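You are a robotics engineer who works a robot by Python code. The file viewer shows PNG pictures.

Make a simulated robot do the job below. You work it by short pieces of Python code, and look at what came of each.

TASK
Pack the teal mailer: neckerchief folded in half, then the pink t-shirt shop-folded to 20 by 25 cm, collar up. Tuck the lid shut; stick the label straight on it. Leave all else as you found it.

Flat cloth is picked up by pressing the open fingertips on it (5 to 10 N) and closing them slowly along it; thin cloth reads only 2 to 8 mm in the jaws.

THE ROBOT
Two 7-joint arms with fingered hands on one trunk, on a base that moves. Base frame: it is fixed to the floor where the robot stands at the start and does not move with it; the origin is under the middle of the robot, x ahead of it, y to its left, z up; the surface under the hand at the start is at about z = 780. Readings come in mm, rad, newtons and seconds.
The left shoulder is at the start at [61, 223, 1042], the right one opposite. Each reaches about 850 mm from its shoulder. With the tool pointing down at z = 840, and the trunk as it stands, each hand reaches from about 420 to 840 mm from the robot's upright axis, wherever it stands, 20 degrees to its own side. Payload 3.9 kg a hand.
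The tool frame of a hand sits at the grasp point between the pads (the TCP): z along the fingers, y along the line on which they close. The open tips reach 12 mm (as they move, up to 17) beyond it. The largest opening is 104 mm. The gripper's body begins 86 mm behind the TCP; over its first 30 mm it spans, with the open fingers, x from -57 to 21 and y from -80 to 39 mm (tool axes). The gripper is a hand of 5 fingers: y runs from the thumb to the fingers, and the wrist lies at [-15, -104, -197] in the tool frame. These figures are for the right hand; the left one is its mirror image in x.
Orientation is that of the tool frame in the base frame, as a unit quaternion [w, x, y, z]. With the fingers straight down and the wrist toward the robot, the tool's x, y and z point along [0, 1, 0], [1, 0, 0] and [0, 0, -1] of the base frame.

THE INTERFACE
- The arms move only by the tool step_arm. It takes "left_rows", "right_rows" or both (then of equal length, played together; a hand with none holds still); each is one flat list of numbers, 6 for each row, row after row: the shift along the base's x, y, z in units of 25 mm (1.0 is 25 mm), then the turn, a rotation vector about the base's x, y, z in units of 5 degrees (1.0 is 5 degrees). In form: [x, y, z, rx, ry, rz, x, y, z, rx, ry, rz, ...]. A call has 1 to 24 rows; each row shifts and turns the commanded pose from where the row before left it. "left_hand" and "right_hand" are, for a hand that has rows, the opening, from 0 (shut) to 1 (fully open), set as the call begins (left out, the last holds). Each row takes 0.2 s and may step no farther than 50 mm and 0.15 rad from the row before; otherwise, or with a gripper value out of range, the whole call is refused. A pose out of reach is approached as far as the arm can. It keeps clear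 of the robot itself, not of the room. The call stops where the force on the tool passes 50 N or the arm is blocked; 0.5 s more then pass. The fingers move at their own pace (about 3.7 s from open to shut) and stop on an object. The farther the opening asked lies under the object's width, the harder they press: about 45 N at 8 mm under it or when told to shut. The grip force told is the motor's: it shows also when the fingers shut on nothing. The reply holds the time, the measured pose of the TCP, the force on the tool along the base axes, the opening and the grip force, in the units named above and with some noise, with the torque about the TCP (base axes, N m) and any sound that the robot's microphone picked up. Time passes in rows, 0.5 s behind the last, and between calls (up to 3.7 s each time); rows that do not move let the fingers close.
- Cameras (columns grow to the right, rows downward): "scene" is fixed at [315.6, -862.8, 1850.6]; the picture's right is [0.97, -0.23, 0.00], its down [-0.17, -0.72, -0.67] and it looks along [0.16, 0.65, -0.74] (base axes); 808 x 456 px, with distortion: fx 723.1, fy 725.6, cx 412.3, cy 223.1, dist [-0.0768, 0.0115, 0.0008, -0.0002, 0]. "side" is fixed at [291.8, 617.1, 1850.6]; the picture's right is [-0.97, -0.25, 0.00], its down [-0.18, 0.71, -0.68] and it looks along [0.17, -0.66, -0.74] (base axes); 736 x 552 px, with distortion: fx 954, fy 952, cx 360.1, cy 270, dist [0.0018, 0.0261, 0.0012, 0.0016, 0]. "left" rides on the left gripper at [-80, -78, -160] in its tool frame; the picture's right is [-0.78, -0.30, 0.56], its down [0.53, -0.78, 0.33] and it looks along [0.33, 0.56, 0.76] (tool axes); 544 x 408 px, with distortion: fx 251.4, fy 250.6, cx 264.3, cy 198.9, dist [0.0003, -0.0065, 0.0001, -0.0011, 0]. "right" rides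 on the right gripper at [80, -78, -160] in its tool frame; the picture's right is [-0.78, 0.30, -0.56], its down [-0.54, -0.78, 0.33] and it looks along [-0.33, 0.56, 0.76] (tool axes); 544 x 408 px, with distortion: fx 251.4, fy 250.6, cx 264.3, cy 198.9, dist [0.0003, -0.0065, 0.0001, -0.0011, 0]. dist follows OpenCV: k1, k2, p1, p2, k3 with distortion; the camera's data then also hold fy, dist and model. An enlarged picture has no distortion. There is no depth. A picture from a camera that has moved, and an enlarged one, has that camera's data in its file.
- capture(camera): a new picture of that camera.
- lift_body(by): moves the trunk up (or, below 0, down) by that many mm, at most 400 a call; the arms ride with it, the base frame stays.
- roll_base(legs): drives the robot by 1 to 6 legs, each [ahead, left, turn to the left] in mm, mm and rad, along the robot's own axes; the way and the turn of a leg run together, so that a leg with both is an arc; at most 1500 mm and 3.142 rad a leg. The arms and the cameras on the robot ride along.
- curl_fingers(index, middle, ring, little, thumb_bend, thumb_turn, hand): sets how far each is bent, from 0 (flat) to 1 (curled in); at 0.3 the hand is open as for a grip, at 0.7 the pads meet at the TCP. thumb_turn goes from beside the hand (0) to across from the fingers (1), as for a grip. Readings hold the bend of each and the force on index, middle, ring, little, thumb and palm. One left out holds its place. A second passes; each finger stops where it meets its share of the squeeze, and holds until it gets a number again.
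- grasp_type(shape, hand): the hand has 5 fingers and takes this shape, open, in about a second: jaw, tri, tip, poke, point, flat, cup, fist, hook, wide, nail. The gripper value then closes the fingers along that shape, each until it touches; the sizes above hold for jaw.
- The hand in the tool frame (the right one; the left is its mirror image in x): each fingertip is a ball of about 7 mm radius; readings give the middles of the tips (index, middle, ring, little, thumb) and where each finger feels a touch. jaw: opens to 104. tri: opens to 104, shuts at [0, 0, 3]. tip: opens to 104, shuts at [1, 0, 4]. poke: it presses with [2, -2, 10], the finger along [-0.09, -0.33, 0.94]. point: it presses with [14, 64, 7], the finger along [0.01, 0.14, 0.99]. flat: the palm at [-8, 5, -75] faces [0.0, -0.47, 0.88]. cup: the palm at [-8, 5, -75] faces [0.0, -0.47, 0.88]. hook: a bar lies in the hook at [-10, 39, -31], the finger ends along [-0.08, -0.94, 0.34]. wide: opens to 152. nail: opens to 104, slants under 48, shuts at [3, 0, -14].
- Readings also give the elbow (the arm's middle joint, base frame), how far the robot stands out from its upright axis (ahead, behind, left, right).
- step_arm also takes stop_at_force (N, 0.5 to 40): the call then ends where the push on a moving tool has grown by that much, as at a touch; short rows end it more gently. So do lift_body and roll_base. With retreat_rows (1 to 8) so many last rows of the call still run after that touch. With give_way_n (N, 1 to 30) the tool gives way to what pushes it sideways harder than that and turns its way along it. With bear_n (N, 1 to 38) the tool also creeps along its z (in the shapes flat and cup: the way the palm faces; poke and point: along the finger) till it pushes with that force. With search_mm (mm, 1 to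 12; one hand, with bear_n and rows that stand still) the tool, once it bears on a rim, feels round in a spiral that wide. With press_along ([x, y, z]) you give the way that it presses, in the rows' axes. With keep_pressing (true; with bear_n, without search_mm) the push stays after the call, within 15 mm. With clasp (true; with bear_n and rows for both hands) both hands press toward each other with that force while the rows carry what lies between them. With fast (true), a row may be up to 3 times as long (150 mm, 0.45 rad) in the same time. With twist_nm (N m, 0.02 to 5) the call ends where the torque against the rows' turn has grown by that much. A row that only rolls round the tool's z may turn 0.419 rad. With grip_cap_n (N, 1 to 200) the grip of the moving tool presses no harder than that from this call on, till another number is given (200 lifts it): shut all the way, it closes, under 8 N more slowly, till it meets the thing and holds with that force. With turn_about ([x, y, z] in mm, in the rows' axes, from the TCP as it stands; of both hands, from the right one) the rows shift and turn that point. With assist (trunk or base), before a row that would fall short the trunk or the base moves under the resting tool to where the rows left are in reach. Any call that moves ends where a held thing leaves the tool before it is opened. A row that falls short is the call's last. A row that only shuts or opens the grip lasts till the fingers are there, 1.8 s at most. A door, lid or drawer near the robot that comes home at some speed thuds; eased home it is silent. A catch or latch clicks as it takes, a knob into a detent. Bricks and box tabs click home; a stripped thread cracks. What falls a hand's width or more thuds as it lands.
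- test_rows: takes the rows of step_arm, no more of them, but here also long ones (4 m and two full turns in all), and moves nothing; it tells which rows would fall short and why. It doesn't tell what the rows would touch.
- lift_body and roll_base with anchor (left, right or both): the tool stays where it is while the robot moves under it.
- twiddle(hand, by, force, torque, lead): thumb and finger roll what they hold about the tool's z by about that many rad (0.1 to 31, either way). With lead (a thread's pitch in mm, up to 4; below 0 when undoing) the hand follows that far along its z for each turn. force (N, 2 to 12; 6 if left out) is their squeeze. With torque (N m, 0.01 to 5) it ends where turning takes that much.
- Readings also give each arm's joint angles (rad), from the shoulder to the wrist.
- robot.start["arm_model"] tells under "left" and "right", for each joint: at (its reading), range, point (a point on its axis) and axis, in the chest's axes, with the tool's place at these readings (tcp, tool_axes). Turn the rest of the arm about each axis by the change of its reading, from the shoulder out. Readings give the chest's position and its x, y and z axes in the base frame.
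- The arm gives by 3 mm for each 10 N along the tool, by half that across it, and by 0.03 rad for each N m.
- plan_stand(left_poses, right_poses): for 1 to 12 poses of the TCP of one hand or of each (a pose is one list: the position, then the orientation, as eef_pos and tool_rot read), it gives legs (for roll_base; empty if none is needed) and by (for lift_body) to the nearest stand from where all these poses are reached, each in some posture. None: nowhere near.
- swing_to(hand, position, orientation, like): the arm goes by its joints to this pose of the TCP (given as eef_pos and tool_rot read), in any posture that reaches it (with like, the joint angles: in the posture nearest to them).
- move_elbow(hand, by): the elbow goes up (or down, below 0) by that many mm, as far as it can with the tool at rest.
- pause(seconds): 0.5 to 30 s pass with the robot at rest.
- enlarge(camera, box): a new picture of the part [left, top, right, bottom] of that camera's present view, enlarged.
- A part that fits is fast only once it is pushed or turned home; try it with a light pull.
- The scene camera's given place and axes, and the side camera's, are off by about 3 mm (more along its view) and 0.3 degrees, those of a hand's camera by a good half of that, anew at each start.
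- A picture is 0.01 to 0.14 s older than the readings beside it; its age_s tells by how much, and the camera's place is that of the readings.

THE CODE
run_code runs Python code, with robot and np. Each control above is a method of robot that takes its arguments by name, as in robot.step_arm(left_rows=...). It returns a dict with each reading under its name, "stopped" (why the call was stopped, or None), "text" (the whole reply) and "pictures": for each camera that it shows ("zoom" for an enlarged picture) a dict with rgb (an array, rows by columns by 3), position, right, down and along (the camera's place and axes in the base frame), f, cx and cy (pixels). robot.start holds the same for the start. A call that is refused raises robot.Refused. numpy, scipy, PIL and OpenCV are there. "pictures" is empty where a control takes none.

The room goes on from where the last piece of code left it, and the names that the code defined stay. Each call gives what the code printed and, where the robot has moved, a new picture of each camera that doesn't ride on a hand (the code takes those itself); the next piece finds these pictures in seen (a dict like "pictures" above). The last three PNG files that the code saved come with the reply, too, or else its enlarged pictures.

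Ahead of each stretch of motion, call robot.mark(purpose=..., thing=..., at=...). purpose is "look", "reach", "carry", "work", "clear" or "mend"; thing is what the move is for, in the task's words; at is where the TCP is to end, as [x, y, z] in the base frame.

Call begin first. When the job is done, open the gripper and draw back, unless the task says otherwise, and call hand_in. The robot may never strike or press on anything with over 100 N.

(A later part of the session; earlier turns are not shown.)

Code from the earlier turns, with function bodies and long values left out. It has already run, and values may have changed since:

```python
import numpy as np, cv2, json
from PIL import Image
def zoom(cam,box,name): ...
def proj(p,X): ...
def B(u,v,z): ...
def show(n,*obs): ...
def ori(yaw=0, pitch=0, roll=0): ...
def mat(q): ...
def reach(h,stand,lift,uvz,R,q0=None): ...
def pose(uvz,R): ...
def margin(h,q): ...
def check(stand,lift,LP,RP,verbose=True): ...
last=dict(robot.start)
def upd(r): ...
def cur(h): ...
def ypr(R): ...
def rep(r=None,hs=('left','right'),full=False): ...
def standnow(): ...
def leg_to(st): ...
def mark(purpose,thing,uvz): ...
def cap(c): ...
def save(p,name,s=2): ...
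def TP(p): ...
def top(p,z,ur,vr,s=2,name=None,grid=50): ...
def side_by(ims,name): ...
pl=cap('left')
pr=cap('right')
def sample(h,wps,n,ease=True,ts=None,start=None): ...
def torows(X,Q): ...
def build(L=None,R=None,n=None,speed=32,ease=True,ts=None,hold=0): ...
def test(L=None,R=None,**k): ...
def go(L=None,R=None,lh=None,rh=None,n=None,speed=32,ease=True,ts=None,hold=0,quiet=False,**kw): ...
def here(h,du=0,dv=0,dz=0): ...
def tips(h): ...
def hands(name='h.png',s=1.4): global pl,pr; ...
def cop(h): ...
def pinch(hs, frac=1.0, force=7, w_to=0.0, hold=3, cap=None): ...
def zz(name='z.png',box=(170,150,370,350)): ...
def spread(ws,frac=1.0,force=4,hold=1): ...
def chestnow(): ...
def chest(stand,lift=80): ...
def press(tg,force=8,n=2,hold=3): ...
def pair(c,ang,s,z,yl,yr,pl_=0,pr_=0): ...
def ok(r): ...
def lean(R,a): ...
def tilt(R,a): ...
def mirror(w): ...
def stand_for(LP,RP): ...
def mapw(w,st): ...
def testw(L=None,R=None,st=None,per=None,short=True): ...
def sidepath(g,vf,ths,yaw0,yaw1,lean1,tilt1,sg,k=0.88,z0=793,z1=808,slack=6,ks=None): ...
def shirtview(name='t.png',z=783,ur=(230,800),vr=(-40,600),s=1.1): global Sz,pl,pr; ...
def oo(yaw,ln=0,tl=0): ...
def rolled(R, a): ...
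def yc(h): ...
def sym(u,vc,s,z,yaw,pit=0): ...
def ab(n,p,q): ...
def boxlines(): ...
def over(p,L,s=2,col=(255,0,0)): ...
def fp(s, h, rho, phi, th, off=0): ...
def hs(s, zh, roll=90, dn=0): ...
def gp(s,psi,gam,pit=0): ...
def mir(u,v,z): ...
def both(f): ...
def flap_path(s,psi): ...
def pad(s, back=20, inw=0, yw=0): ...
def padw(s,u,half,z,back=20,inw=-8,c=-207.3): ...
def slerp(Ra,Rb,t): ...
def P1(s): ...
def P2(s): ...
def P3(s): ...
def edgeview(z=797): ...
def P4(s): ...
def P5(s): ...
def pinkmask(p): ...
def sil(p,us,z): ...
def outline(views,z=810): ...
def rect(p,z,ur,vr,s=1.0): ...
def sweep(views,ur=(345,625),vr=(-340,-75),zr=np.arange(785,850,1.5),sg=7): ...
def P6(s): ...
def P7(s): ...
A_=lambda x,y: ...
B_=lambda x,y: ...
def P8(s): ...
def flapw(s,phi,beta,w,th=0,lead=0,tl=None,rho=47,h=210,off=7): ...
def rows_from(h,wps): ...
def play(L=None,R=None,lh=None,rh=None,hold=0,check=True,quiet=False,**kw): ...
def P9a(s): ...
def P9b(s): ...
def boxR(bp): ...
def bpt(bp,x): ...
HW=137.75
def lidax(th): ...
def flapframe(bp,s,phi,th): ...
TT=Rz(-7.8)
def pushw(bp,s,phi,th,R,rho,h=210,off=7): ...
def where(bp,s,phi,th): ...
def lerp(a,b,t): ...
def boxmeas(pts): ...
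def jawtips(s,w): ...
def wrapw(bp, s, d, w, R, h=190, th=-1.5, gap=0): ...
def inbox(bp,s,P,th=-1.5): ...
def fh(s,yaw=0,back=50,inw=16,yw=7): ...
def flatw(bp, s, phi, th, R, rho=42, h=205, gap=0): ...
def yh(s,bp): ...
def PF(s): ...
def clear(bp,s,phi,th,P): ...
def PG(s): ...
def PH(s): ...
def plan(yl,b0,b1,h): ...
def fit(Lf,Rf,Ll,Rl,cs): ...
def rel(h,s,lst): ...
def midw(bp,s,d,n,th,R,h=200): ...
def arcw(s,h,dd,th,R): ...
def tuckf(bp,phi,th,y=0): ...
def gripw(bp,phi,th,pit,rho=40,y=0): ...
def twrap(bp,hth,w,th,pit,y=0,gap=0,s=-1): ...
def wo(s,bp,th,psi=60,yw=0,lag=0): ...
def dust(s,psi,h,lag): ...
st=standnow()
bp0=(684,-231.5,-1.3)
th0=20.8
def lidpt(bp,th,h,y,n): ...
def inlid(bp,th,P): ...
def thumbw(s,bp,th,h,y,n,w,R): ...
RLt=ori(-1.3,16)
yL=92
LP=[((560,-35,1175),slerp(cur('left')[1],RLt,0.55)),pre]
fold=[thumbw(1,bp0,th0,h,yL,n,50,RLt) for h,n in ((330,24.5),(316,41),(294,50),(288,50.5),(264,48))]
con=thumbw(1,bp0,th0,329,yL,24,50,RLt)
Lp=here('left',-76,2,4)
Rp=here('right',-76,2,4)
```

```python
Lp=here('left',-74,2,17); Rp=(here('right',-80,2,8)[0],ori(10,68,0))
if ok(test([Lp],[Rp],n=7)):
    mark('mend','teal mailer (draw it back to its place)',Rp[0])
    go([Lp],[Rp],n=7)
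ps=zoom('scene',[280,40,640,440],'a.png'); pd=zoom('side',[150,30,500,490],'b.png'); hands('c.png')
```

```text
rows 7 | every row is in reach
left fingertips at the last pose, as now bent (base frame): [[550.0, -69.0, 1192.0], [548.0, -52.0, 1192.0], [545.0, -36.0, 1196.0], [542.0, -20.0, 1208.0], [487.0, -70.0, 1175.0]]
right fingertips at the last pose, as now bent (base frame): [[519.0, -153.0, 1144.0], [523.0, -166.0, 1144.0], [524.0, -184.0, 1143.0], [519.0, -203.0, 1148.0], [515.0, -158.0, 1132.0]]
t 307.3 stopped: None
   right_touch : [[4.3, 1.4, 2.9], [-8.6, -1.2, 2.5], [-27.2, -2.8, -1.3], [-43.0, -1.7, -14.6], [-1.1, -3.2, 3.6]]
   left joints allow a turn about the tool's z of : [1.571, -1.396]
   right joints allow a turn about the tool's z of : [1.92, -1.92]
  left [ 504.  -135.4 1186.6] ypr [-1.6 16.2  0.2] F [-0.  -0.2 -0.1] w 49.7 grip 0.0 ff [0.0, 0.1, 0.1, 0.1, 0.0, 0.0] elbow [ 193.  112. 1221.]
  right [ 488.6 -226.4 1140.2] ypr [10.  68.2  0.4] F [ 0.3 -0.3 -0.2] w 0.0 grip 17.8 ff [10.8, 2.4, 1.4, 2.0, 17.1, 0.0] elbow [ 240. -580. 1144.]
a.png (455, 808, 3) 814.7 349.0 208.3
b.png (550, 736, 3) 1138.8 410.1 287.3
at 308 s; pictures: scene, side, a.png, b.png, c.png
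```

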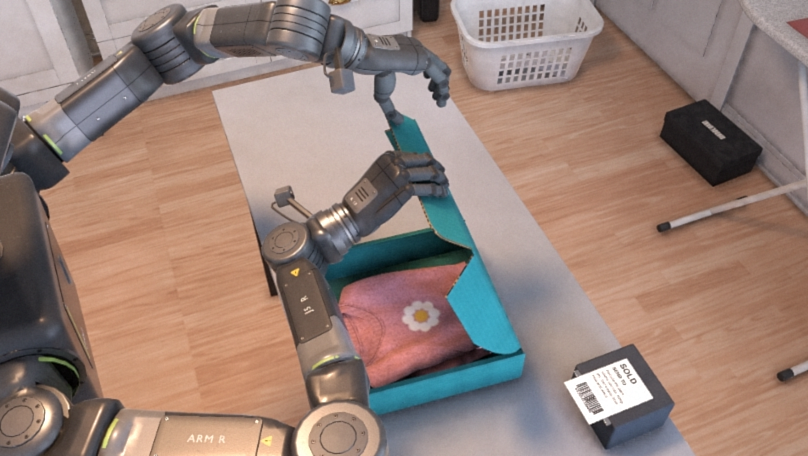

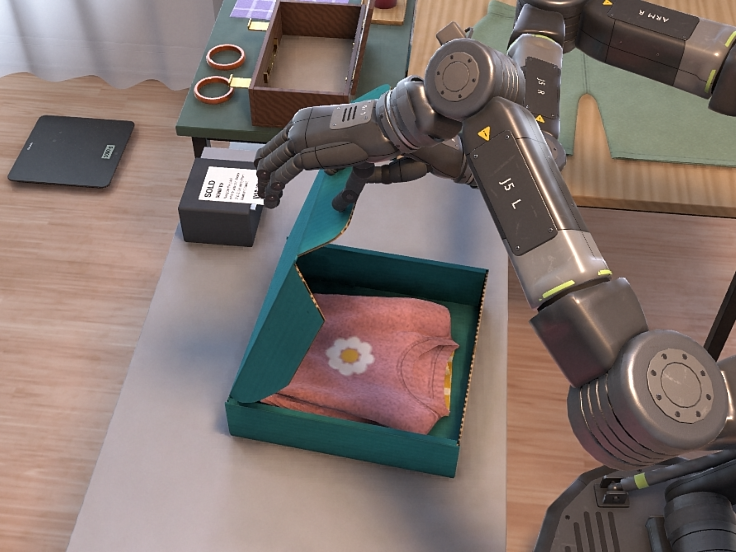

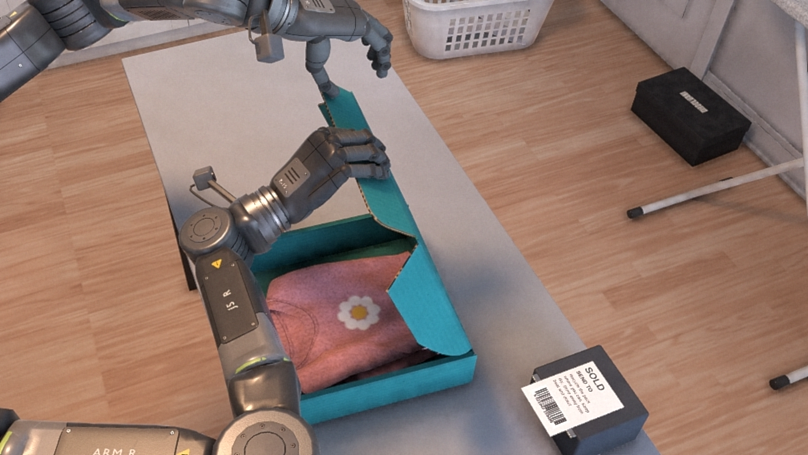

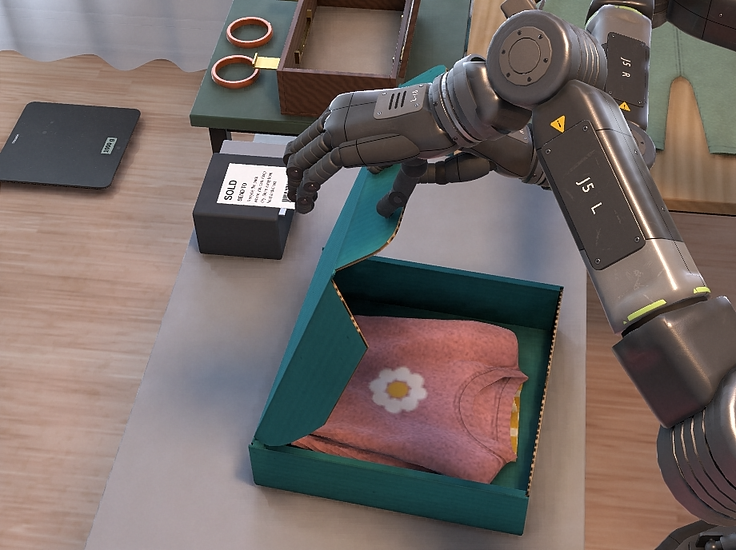

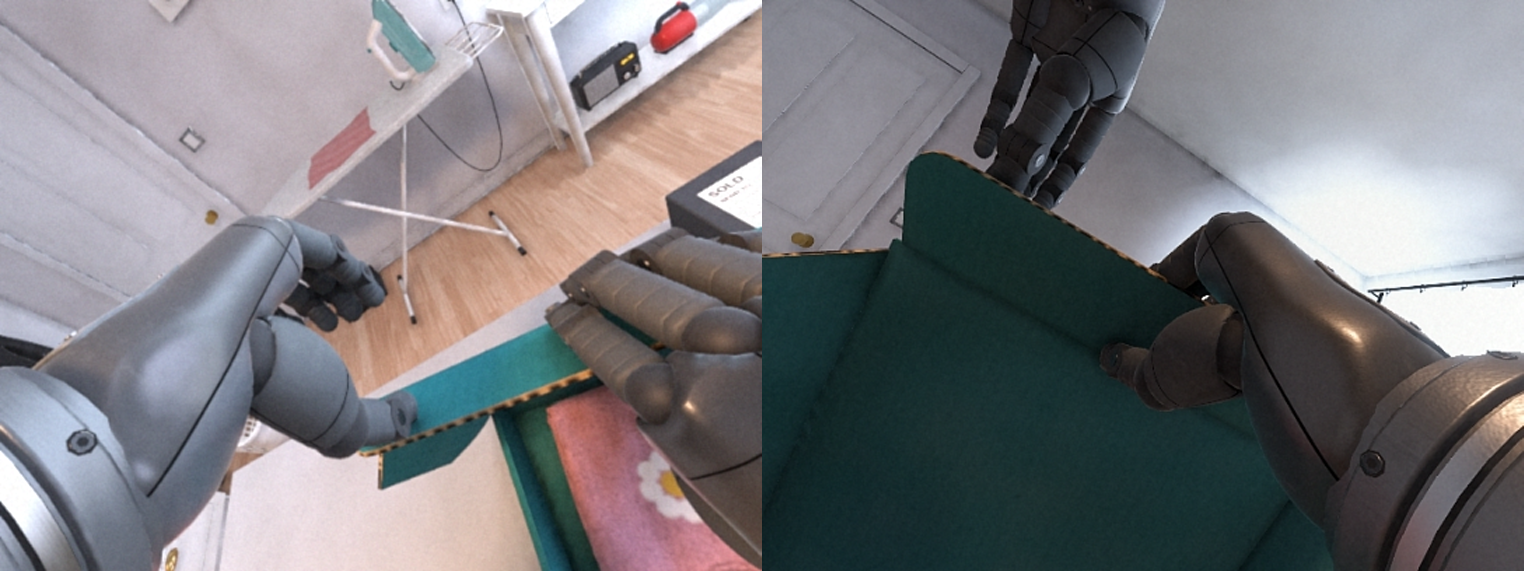

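```python
from scipy.optimize import least_squares
BOXP={'RLt':(2,149,859),'RRt':(2,-149,859),'FLt':(-294,149,859),'FRt':(-294,-149,859),'RLb':(2,149,780),'RRb':(2,-149,780),'FLb':(-294,149,780),'FRb':(-294,-149,780)}
def modelpt(x,k):
    bp=x[:3]; th=x[3]
    if k in BOXP: return bpt(bp,BOXP[k])
    if k=='LL': return lidpt(bp,th,283,HW,0)
    if k=='LR': return lidpt(bp,th,283,-HW,0)
def fitbox(obs,x0):
    f=lambda x: np.concatenate([proj(p,B(*modelpt(x,k)))[0]-np.array(uv) for p,k,uv in obs]+[[1e-3*(x[3]-x0[3])]])
    r=least_squares(f,x0); print('bp',r.x[:3].round(1),'th',r.x[3].round(1),'res',r.fun[:-1].round(1)); return tuple(r.x[:3]),r.x[3]
def wire(bp,th,phi=None,pl_=None,pr_=None):
    b=lambda k: bpt(bp,BOXP[k]); l=lambda h,y,n: lidpt(bp,th,h,y,n)
    L=[(b('RLt'),b('FLt')),(b('FLt'),b('FRt')),(b('FRt'),b('RRt')),(b('RRt'),b('RLt')),(b('RLb'),b('FLb')),(b('RRb'),b('FRb')),(b('RLb'),b('RLt')),(b('FLb'),b('FLt')),(b('RRb'),b('RRt')),(b('FRb'),b('FRt'))]
    L+=[(l(0,HW,0),l(283,HW,0)),(l(0,-HW,0),l(283,-HW,0)),(l(283,HW,0),l(283,-HW,0))]
    if phi is not None:
        c,s=np.cos(np.radians(phi)),np.sin(np.radians(phi)); t=lambda r,y: l(284+r*c,y,r*s)
        L+=[(t(0,133),t(67,122)),(t(67,122),t(67,-122)),(t(0,-133),t(67,-122))]
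    for s_,a in ((1,pl_),(-1,pr_)):
        if a is None: continue
        c,s=np.cos(np.radians(a)),np.sin(np.radians(a)); d=lambda h,r: l(h,s_*(HW+r*c),r*s)
        L+=[(d(278,0),d(255,62)),(d(255,62),d(60,62))]
    return L
bp0,th0=fitbox([(pd,'RLt',(249,444)),(pd,'RLb',(254,484)),(pd,'FLt',(528,504)),(pd,'FLb',(524,535)),(pd,'FRt',(562,287)),(ps,'RRt',(476,354)),(ps,'RRb',(473,381)),(pd,'LL',(333,273)),(ps,'LR',(416,238))],[600,-230,0,20])
L=wire(bp0,th0,30,52,66)
side_by([over(ps,L,1.3),over(pd,L,1.3)],'a.png')
print(inlid(bp0,th0,tips('left')),inlid(bp0,th0,tips('right')))
```

```text
bp [ 602.1 -239.9   -5.8] th 20.2 res [-0.8  2.6  1.7  3.9  0.2 -5.9 -1.5  3.4  2.2 -0.3  1.2  2.9 -2.   4.5 -3.1  8.1  3.7  7.4]
Traceback (most recent call last):
  File "code147", line 25, in <module>
    side_by([over(ps,L,1.3),over(pd,L,1.3)],'a.png')
    ~~~~~~~^^^^^^^^^^^^^^^^^^^^^^^^^^^^^^^^^^^^^^^^^
  File "code12", line 11, in side_by
    def side_by(ims,name): Image.fromarray(np.hstack(ims)).save(name)
                                           ~~~~~~~~~^^^^^
ValueError: all the input array dimensions except for the concatenation axis must match exactly, but along dimension 0, the array at index 0 has size 592 and the array at index 1 has size 715
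at 308 s; pictures: none, as the robot has not moved
```

```python
L=wire(bp0,th0,30,52,66)
Image.fromarray(over(ps,L,1.6)).save('a.png'); Image.fromarray(over(pd,L,1.6)).save('b.png')
side_by([over(pl,L,1.4),over(pr,L,1.4)],'c.png')
print(inlid(bp0,th0,tips('left')),inlid(bp0,th0,tips('right')))
show('FRt',(pd,(562,287)),(ps,(312,401)))
show('RLt',(pd,(249,444)),(ps,(375,214)))
```

```text
[[338  91 -44]
 [339 108 -43]
 [343 123 -42]
 [355 139 -44]
 [344  92  21]] [[306   8   4]
 [303  -7   3]
 [303 -25   1]
 [309 -43   6]
 [295   1  13]]
FRt [ 369.4 -317.6  857.6] table [ 322.9 -364.8  857.6] [26.3, 26.3]
RLt [594.2  -4.  863.1] table [588.2 -84.6 863.1] [29.1, 29.1]
at 308 s; pictures: a.png, b.png, c.png
```

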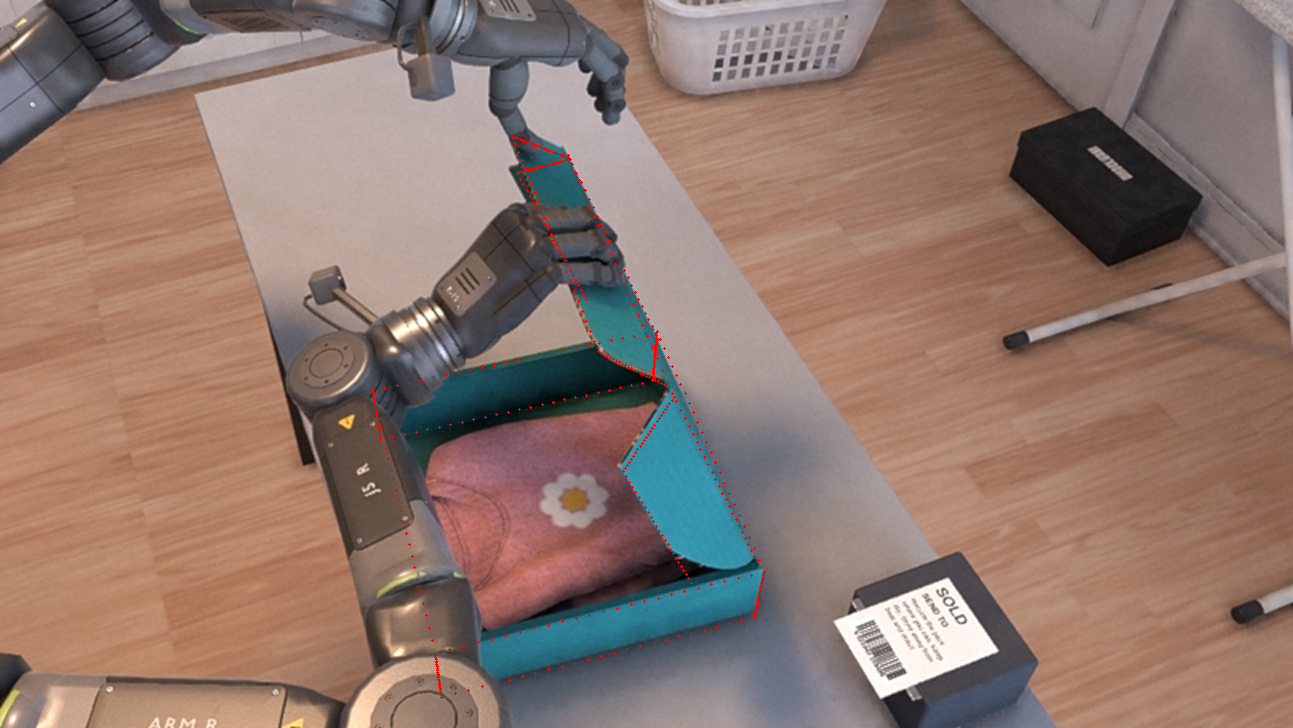

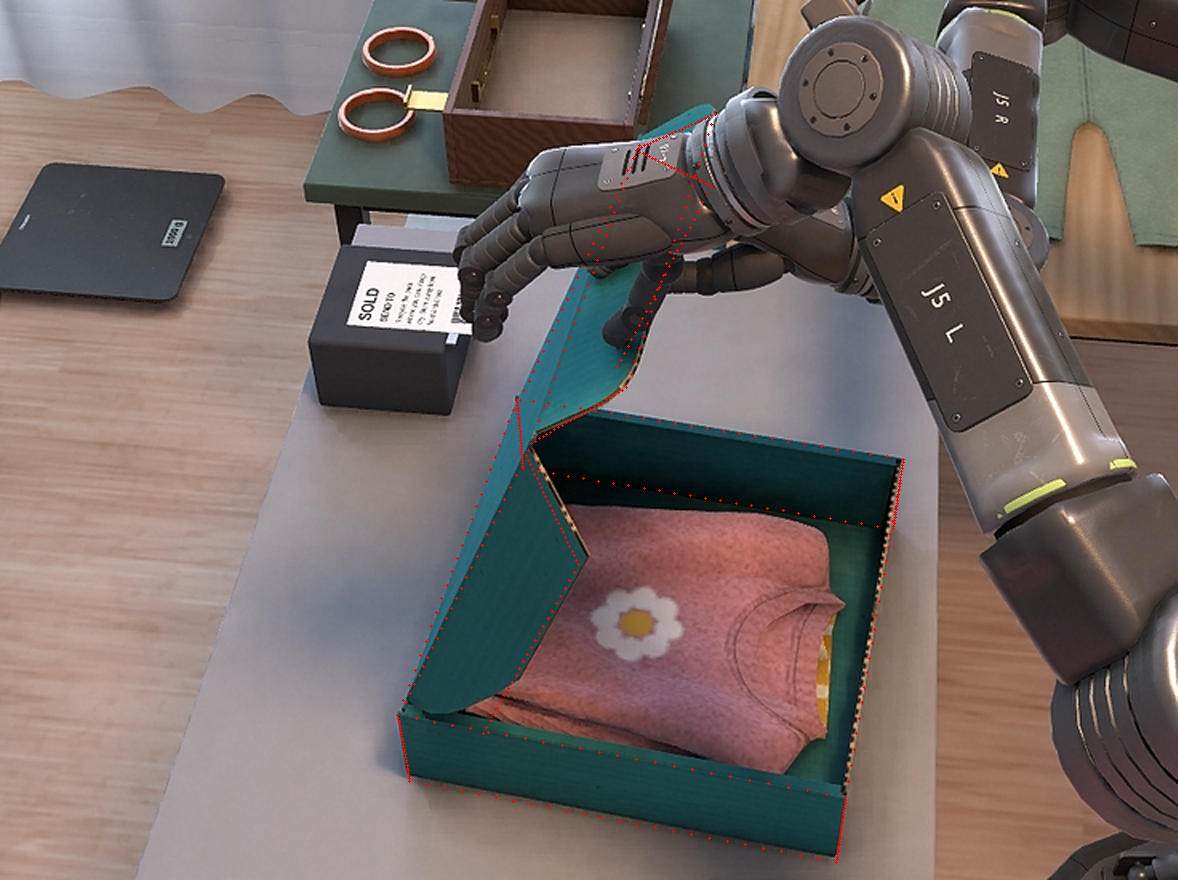

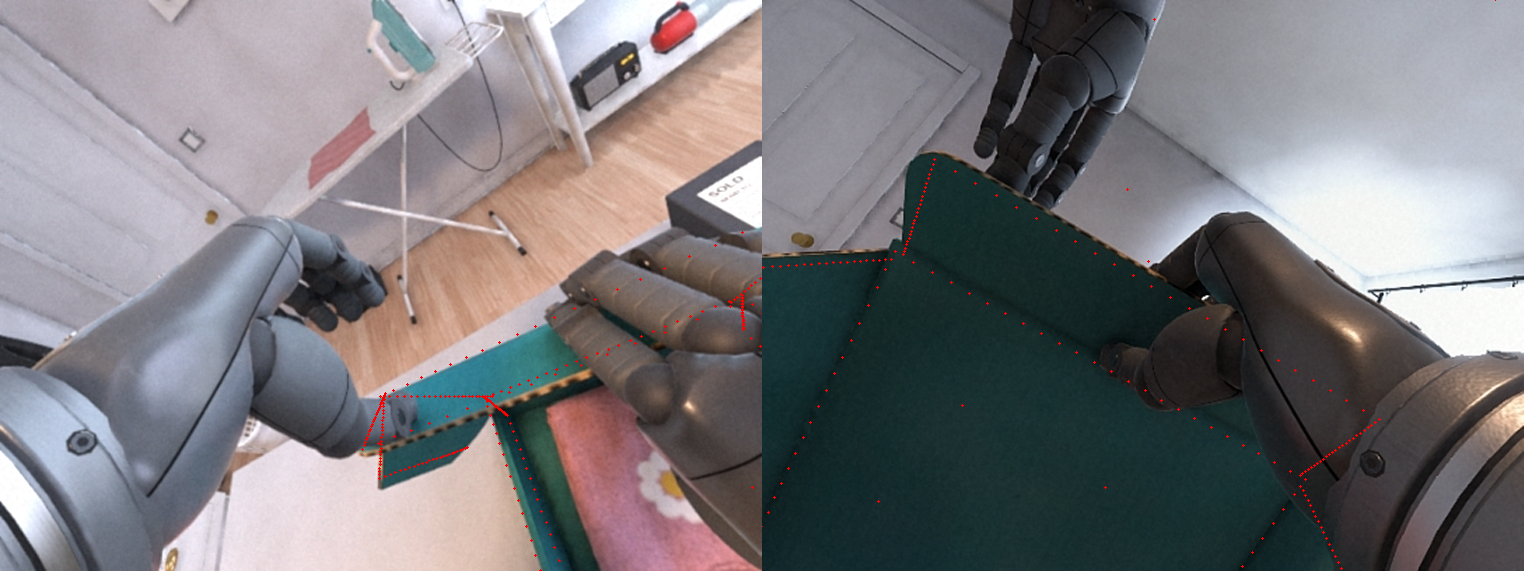

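```python
def es(t): t=np.clip(t,0,1); return t-0.6*np.sin(2*np.pi*t)/(2*np.pi)
RL0=cur('left')[1]; RR0=cur('right')[1]
RLt=ori(-5,12,0); RRt=ori(6,74,0); yL=92
WL=[];WR=[]; N=9
for i in range(1,N+1):
    t=es(i/N); th=th0+(1.5-th0)*t
    w=min(50,28*(0.2*i+0.1))
    WL.append(thumbw(1,bp0,th,344+(331-344)*t,yL,21+(27-21)*t,50,slerp(RL0,RLt,t)))
    WR.append(thumbw(-1,bp0,th,295+(258-295)*(i/N),1,13+(9-13)*(i/N),w,slerp(RR0,RRt,t)))
for a,b in zip(WL,WR): print(np.round(a[0]),np.round(b[0]))
W2=[thumbw(1,bp0,1.5,h,yL,n,50,RLt) for h,n in ((316,41),(300,48),(283,49.6))]
r=robot.test_rows(left_rows=rows_from('left',WL+W2),right_rows=rows_from('right',WR+[WR[-1]]*3)); print(r['text'])
```

```text
[ 509. -136. 1188.] [ 497. -228. 1142.]
[ 517. -137. 1190.] [ 506. -229. 1143.]
[ 530. -138. 1192.] [ 519. -230. 1146.]
[ 547. -140. 1195.] [ 536. -231. 1149.]
[ 565. -142. 1197.] [ 553. -233. 1151.]
[ 582. -144. 1199.] [ 568. -234. 1152.]
[ 594. -146. 1199.] [ 580. -235. 1152.]
[ 602. -147. 1199.] [ 588. -236. 1152.]
[ 607. -148. 1199.] [ 593. -237. 1149.]
every row is in reach
left fingertips at the last pose, as now bent (base frame): [[632.0, -69.0, 1153.0], [632.0, -52.0, 1153.0], [630.0, -36.0, 1157.0], [628.0, -20.0, 1169.0], [568.0, -67.0, 1140.0]]
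right fingertips at the last pose, as now bent (base frame): [[624.0, -149.0, 1154.0], [626.0, -163.0, 1152.0], [627.0, -181.0, 1152.0], [620.0, -199.0, 1155.0], [620.0, -154.0, 1141.0]]
at 308 s; pictures: scene, side
```

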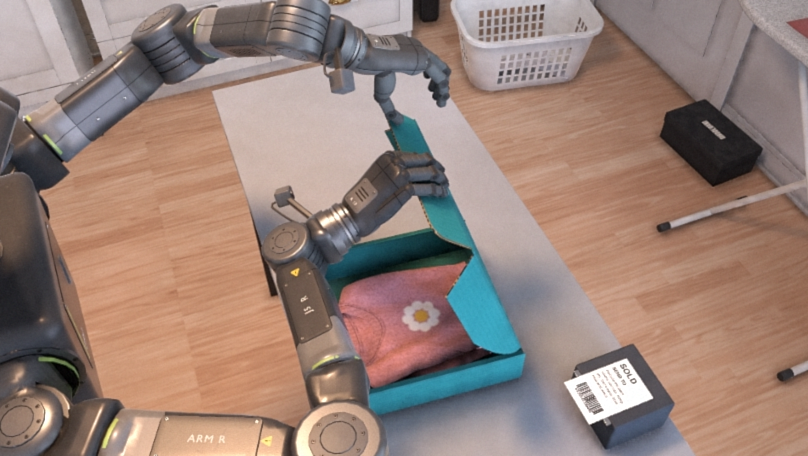

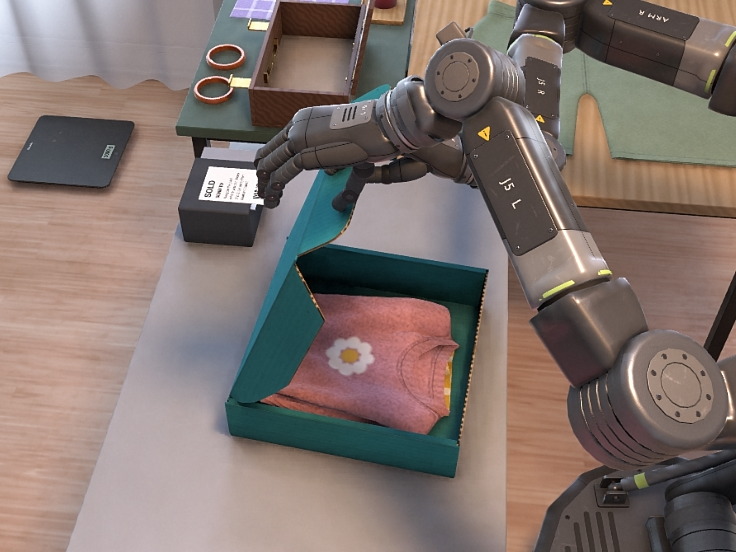

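```python
mark('work','mailer lid: crease the tuck flap',WL[-1][0])
r=play(WL,WR,rh=50/104)
ps=zoom('scene',[280,40,640,440],'a.png'); pd=zoom('side',[150,30,500,490],'b.png'); hands('c.png')
L=wire(bp0,1.5,40,52,66)
Image.fromarray(over(ps,L,1.3)).save('a.png'); Image.fromarray(over(pd,L,1.3)).save('b.png')
side_by([over(pl,L,1.4),over(pr,L,1.4)],'c.png')
print(inlid(bp0,1.5,tips('left')),inlid(bp0,1.5,tips('right')))
```

```text
t 310.8 stopped: None
   right_touch : [None, None, None, [-48.6, 22.4, -62.9], [-5.3, -33.8, 11.3]]
   left joints allow a turn about the tool's z of : [0.175, -0.175]
   right joints allow a turn about the tool's z of : [2.793, -5.76]
  left [ 607.3 -148.7 1199.2] ypr [-4.7 12.2  0.2] F [ 0.1 -0.3  0.1] w 49.7 grip 0.0 ff [0.0, 0.1, 0.0, 0.0, 0.0, 0.1] elbow [ 202.  -29. 1248.]
  right [ 592.9 -237.5 1153.1] ypr [ 5.9 74.1  0. ] F [-1.2 -0.6  6.3] w 48.2 grip 1.1 ff [0.0, 0.0, 0.0, 5.8, 0.5, 0.1] elbow [ 252. -549. 1137.]
a.png (455, 808, 3) 814.7 349.0 208.3
b.png (550, 736, 3) 1138.8 410.1 287.3
[[342  86 -38]
 [343 103 -38]
 [346 119 -36]
 [358 135 -36]
 [331  91  27]] [[322  11  -9]
 [323  -7 -12]
 [325 -24 -14]
 [333 -41  -5]
 [262   0   8]]
at 311 s; pictures: scene, side, a.png, b.png, c.png
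```

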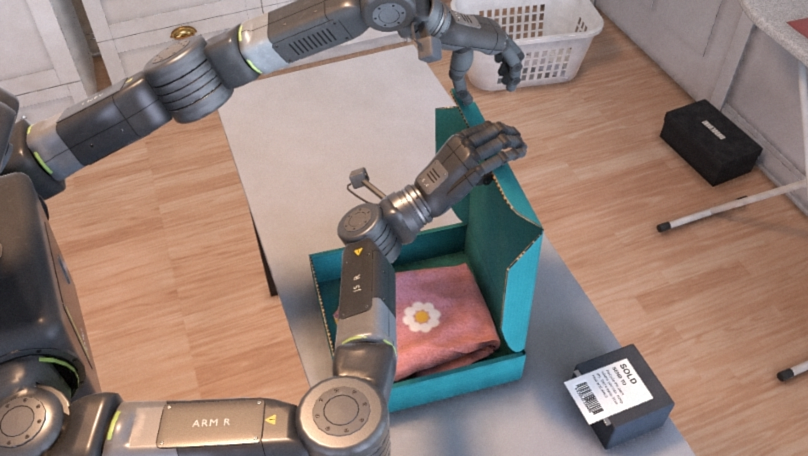

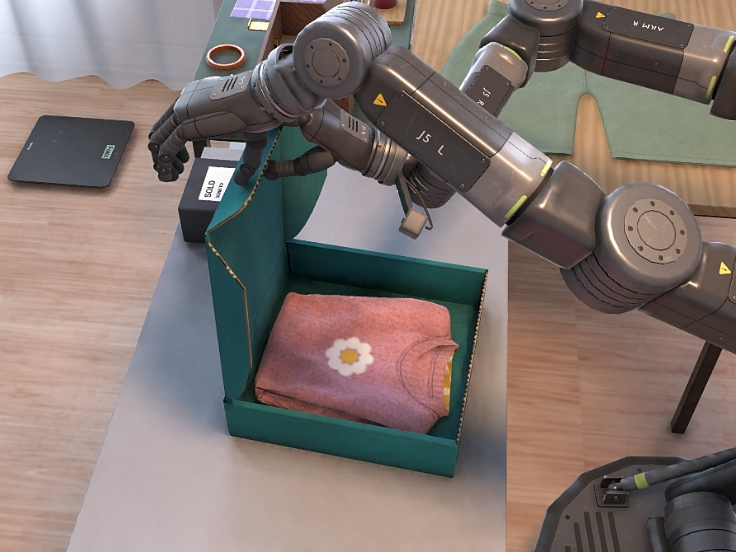

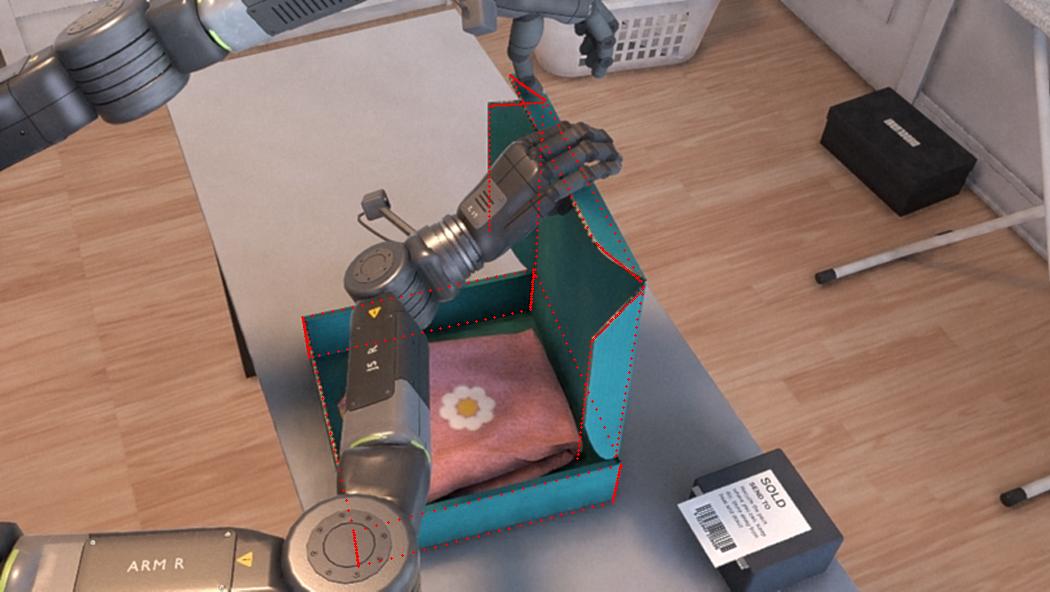

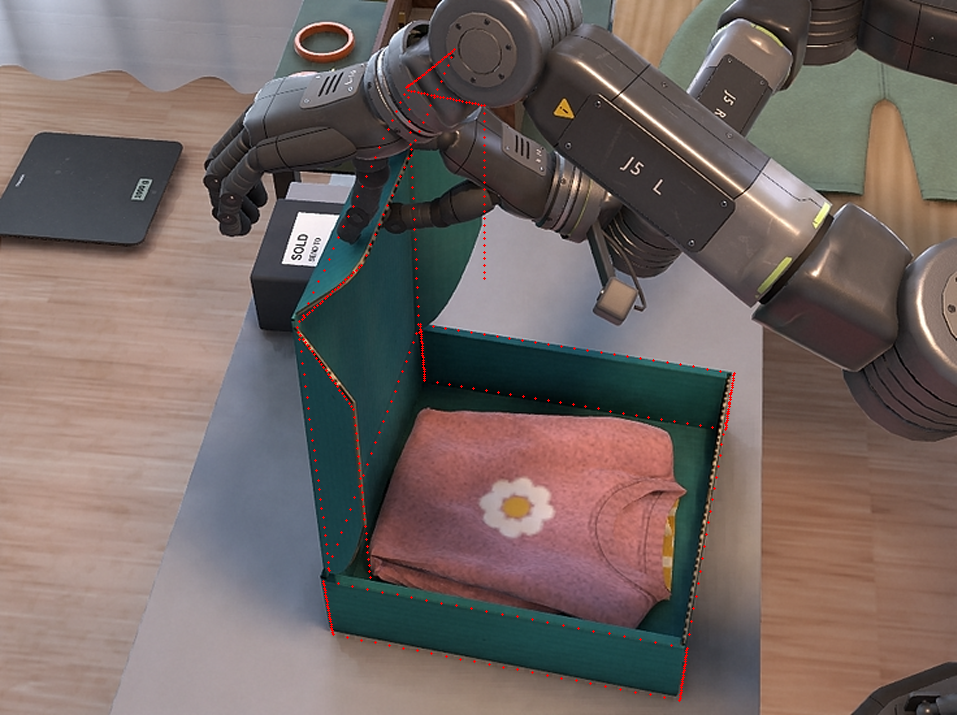

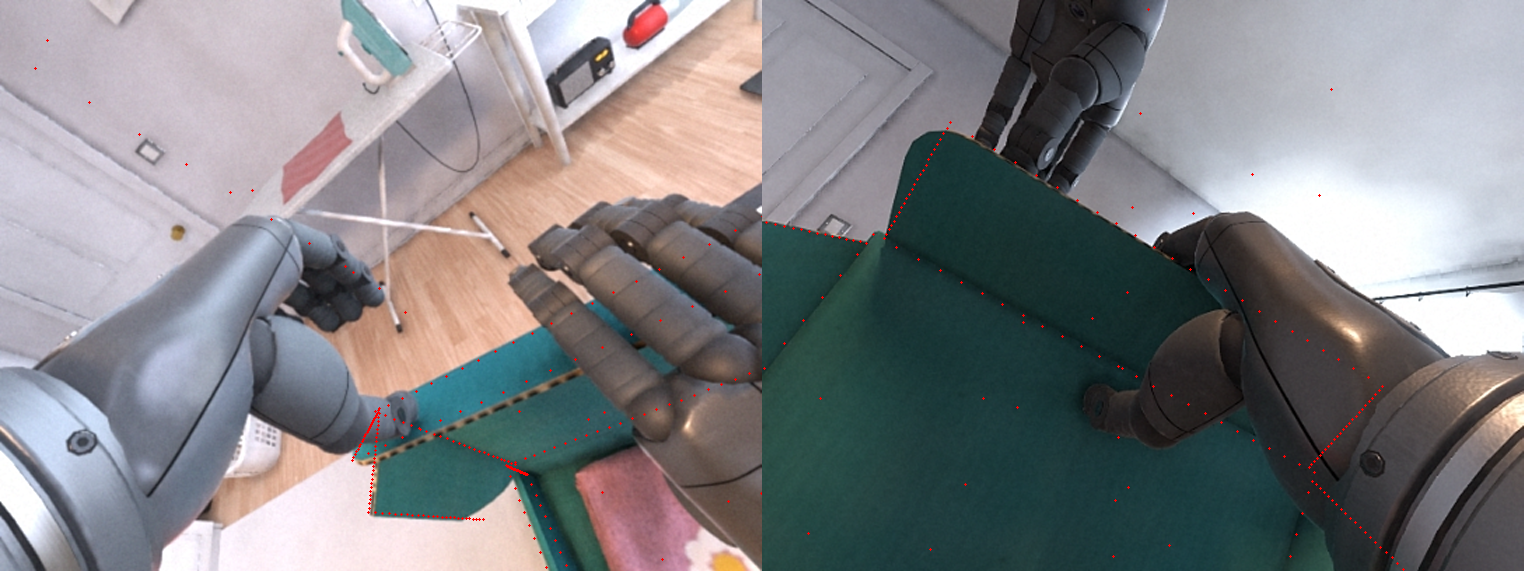

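```python
th0=1.5
for s in (1,-1):
  for psi,yw in ((45,0),(45,-10),(45,10),(45,20),(60,10),(60,20)):
    R=wo(s,bp0,th0,psi,yw,0); wp=wrapw(bp0,s,5,35,R,225,th0)
    P=np.array(wp[0])+jawtips(s,35)@(TT@R).T
    wr=np.array(wp[0])+(TT@R)@np.array([15*s,-104,-197])
    print(s,psi,yw,np.round(wp[0]),inbox(bp0,s,P,th0).tolist(),'wrist',wr.round())
print(st, standnow())
```

```text
1 45 0 [ 593. -104. 1085.] [[228, 10, -7], [216, -2, -7], [207, -16, -7], [206, -36, -8], [225, 5, 42]] wrist [ 501.   56. 1211.]
1 45 -10 [ 594. -108. 1085.] [[228, 18, -7], [216, 7, -10], [207, -7, -12], [206, -26, -16], [225, 5, 40]] wrist [ 532.   65. 1212.]
1 45 10 [ 597. -100. 1085.] [[228, 1, -12], [216, -10, -10], [207, -25, -7], [206, -44, -5], [225, 5, 38]] wrist [ 479.   42. 1211.]
1 45 20 [ 602.  -96. 1086.] [[228, -7, -16], [216, -18, -12], [207, -32, -7], [206, -51, -2], [225, 5, 32]] wrist [ 461.   24. 1210.]
1 60 10 [ 596.  -99. 1085.] [[230, 0, -11], [215, -8, -10], [202, -19, -8], [196, -38, -5], [225, 5, 38]] wrist [ 477.   71. 1167.]
1 60 20 [ 600.  -95. 1085.] [[230, -8, -14], [215, -16, -11], [202, -27, -7], [196, -45, -2], [225, 5, 34]] wrist [ 453.   52. 1166.]
-1 45 0 [ 566. -372. 1085.] [[228, 10, -8], [216, -2, -7], [207, -16, -8], [206, -36, -8], [225, 5, 42]] wrist [ 444. -510. 1211.]
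-1 45 -10 [ 568. -367. 1085.] [[228, 18, -7], [216, 7, -10], [207, -7, -12], [206, -26, -16], [225, 5, 40]] wrist [ 472. -524. 1212.]
-1 45 10 [ 569. -376. 1085.] [[228, 1, -12], [216, -10, -10], [207, -25, -7], [206, -44, -5], [225, 5, 38]] wrist [ 425. -492. 1211.]
-1 45 20 [ 573. -381. 1086.] [[228, -7, -16], [216, -18, -12], [207, -32, -7], [206, -51, -2], [225, 5, 32]] wrist [ 411. -470. 1210.]
-1 60 10 [ 568. -377. 1085.] [[230, 0, -11], [215, -8, -10], [202, -19, -7], [196, -38, -5], [225, 5, 38]] wrist [ 418. -519. 1167.]
-1 60 20 [ 571. -381. 1085.] [[230, -8, -14], [215, -16, -11], [202, -27, -7], [196, -45, -2], [225, 5, 34]] wrist [ 398. -496. 1166.]
(np.float64(-112.2), np.float64(-222.6), np.float64(5.8)) (np.float64(-112.3), np.float64(-222.6), np.float64(5.8))
at 311 s; pictures: none, as the robot has not moved
```

```python
th0=1.5
Ra=cur('left')[1]; Rb=ori(-5,4,0)
hn=[(325,33),(316,39),(304,43),(293,44),(285,44),(283,44),(281,44),(277,44.5),(270,45),(264,45),(262,45)]
WL=[thumbw(1,bp0,th0,h,yL,n,(44 if i==0 else 40),slerp(Ra,Rb,min(1,(i+1)/7))) for i,(h,n) in enumerate(hn)]
RR=cur('right')[1]
hr=[(260,8.5),(259,8.5),(258,8.5),(256,8.5),(254,12),(248,34),(243,62),(240,88),(238,108),(237,120),(237,124)]
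yr=[0,0,0,0,0,-1,-4,-9,-16,-22,-25]
WR=[thumbw(-1,bp0,th0,h,y,n,50,RR) for (h,n),y in zip(hr,yr)]
for a,b in zip(WL,WR):
    print(np.round(a[0]),np.round(b[0]),inlid(bp0,th0,np.array(a[0])+jawtips(1,40)@(TT@a[1]).T)[:4,[0,2]].tolist())
r=robot.test_rows(left_rows=rows_from('left',WL),right_rows=rows_from('right',WR)); print(r['text'])
if ok(r):
    mark('work','mailer lid: crease the tuck flap',WL[-1][0])
    r=play(WL,WR,lh=40/104,check=False)
    ps=zoom('scene',[280,40,640,440],'a.png'); pd=zoom('side',[150,30,500,490],'b.png'); hands('c.png')
    L=wire(bp0,1.5,125,52,66)
    Image.fromarray(over(ps,L,1.3)).save('a.png'); Image.fromarray(over(pd,L,1.3)).save('b.png')
    side_by([over(pl,L,1.4),over(pr,L,1.4)],'c.png')
    print(inlid(bp0,1.5,tips('left')),inlid(bp0,1.5,tips('right')))
```

```text
[ 599. -147. 1191.] [ 593. -238. 1151.] [[333, -23], [333, -23], [336, -22], [350, -20]]
[ 591. -146. 1181.] [ 593. -238. 1150.] [[323, -15], [323, -15], [326, -14], [340, -13]]
[ 588. -146. 1169.] [ 593. -238. 1149.] [[310, -11], [309, -11], [313, -10], [326, -9]]
[ 587. -145. 1157.] [ 593. -238. 1147.] [[298, -10], [297, -10], [301, -10], [314, -9]]
[ 587. -146. 1148.] [ 590. -237. 1145.] [[289, -10], [288, -10], [292, -10], [305, -9]]
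[ 588. -146. 1146.] [ 568. -236. 1138.] [[285, -11], [285, -10], [289, -10], [302, -10]]
[ 588. -146. 1143.] [ 540. -236. 1133.] [[282, -11], [282, -10], [285, -10], [299, -10]]
[ 587. -146. 1139.] [ 514. -239. 1129.] [[278, -10], [278, -10], [281, -9], [295, -10]]
[ 587. -146. 1132.] [ 493. -244. 1126.] [[271, -10], [271, -9], [274, -9], [288, -9]]
[ 587. -146. 1126.] [ 481. -248. 1125.] [[265, -10], [265, -9], [268, -9], [282, -9]]
[ 587. -146. 1124.] [ 477. -251. 1125.] [[263, -10], [263, -9], [266, -9], [280, -9]]
every row is in reach
left fingertips at the last pose, as now bent (base frame): [[634.0, -68.0, 1122.0], [633.0, -51.0, 1122.0], [632.0, -35.0, 1126.0], [632.0, -19.0, 1138.0], [569.0, -65.0, 1119.0]]
right fingertips at the last pose, as now bent (base frame): [[515.0, -175.0, 1149.0], [520.0, -191.0, 1150.0], [521.0, -208.0, 1152.0], [514.0, -226.0, 1159.0], [501.0, -184.0, 1090.0]]
t 313.3 stopped: None
   right_touch : [None, None, [-28.1, 27.5, -1.9], None, None]
   left joints allow a turn about the tool's z of : [0.524, -0.524]
   right joints allow a turn about the tool's z of : [2.094, -1.92]
  left [ 587.6 -145.  1123. ] ypr [-5.   3.7 -0.3] F [ 0.2 -0.1  0.3] w 40.0 grip 0.0 ff [0.0, 0.1, 0.1, 0.0, 0.1, 0.1] elbow [ 213.   12. 1220.]
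  right [ 477.2 -250.4 1121.2] ypr [ 6.1 74.4  0.2] F [1.3 0.3 0.6] w 49.7 grip 0.0 ff [0.0, 0.1, 1.1, 0.0, 0.0, 0.0] elbow [ 237. -586. 1122.]
a.png (455, 808, 3) 814.7 349.0 208.3
b.png (550, 736, 3) 1138.8 410.1 287.3
[[262  87 -11]
 [261 104 -10]
 [266 121 -11]
 [277 136 -11]
 [260  92  44]] [[295 -15 104]
 [294 -32 102]
 [297 -48 101]
 [301 -66 109]
 [232 -24 122]]
at 313 s; pictures: scene, side, a.png, b.png, c.png
```

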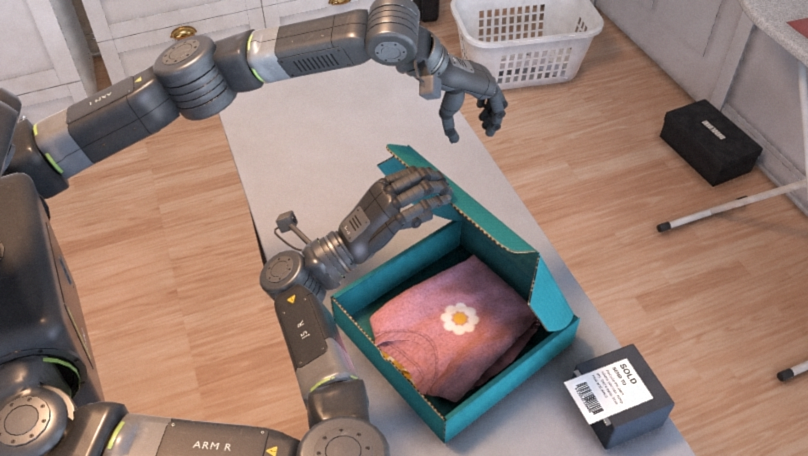

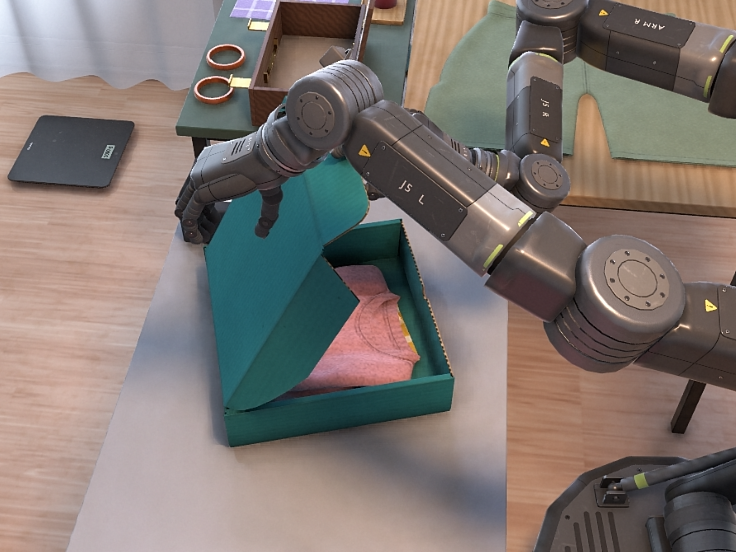

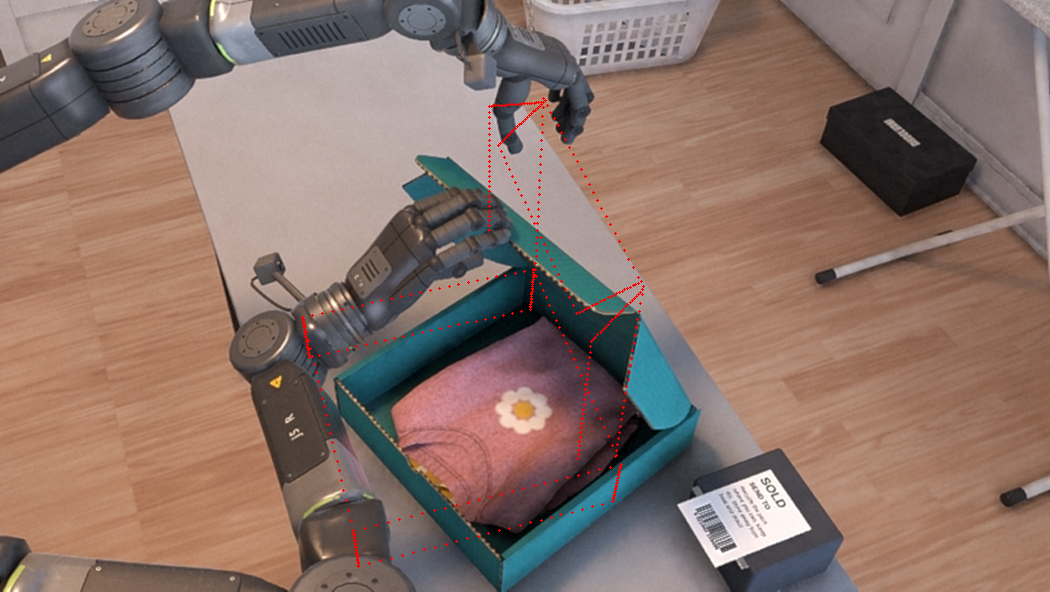

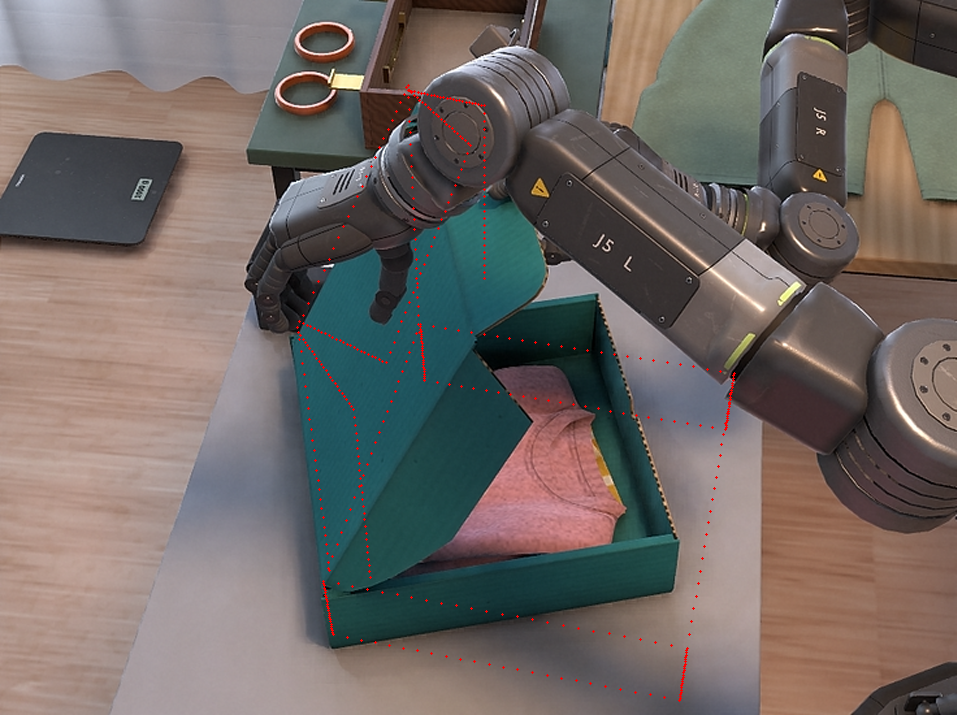

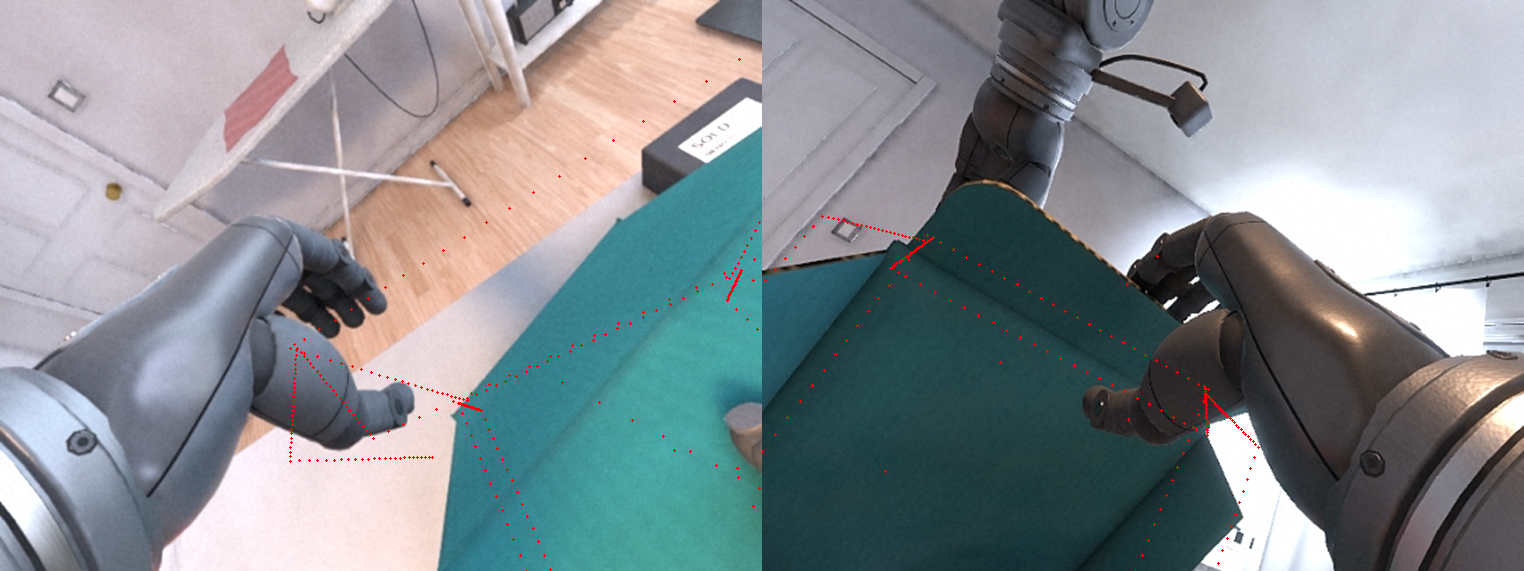

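```python
ps=zoom('scene',[330,130,650,456],'a.png'); pd=zoom('side',[170,120,490,470],'b.png')
rep(full=True)
```

```text
a.png (455, 808, 3) 999.3 294.4 129.4
b.png (550, 736, 3) 1496.9 415.4 236.1
  left [ 587.6 -145.  1123. ] ypr [-5.   3.7 -0.3] F [ 0.2 -0.1  0.3] w 40.0 grip 0.0 ff [0.0, 0.1, 0.1, 0.0, 0.1, 0.1] elbow [ 213.   12. 1220.]
     tips [[-6.2, 27.6, 3.9], [10.8, 27.3, 4.1], [27.4, 28.0, 0.0], [42.8, 29.2, -11.6], [-0.3, -27.2, 3.2]] q [1.906, -0.01, -1.384, 0.609, 1.269, -1.244, 0.459]
  right [ 477.2 -250.4 1121.2] ypr [ 6.1 74.4  0.2] F [1.3 0.3 0.6] w 49.7 grip 0.0 ff [0.0, 0.1, 1.1, 0.0, 0.0, 0.0] elbow [ 237. -586. 1122.]
     tips [[6.0, 32.1, 4.6], [-11.2, 31.4, 3.6], [-27.8, 33.0, 0.5], [-43.2, 33.4, -12.4], [0.2, -33.4, 3.8]] q [1.62, 0.621, -1.737, 2.072, -0.494, -1.518, 1.752]
at 313 s; pictures: a.png, b.png
```

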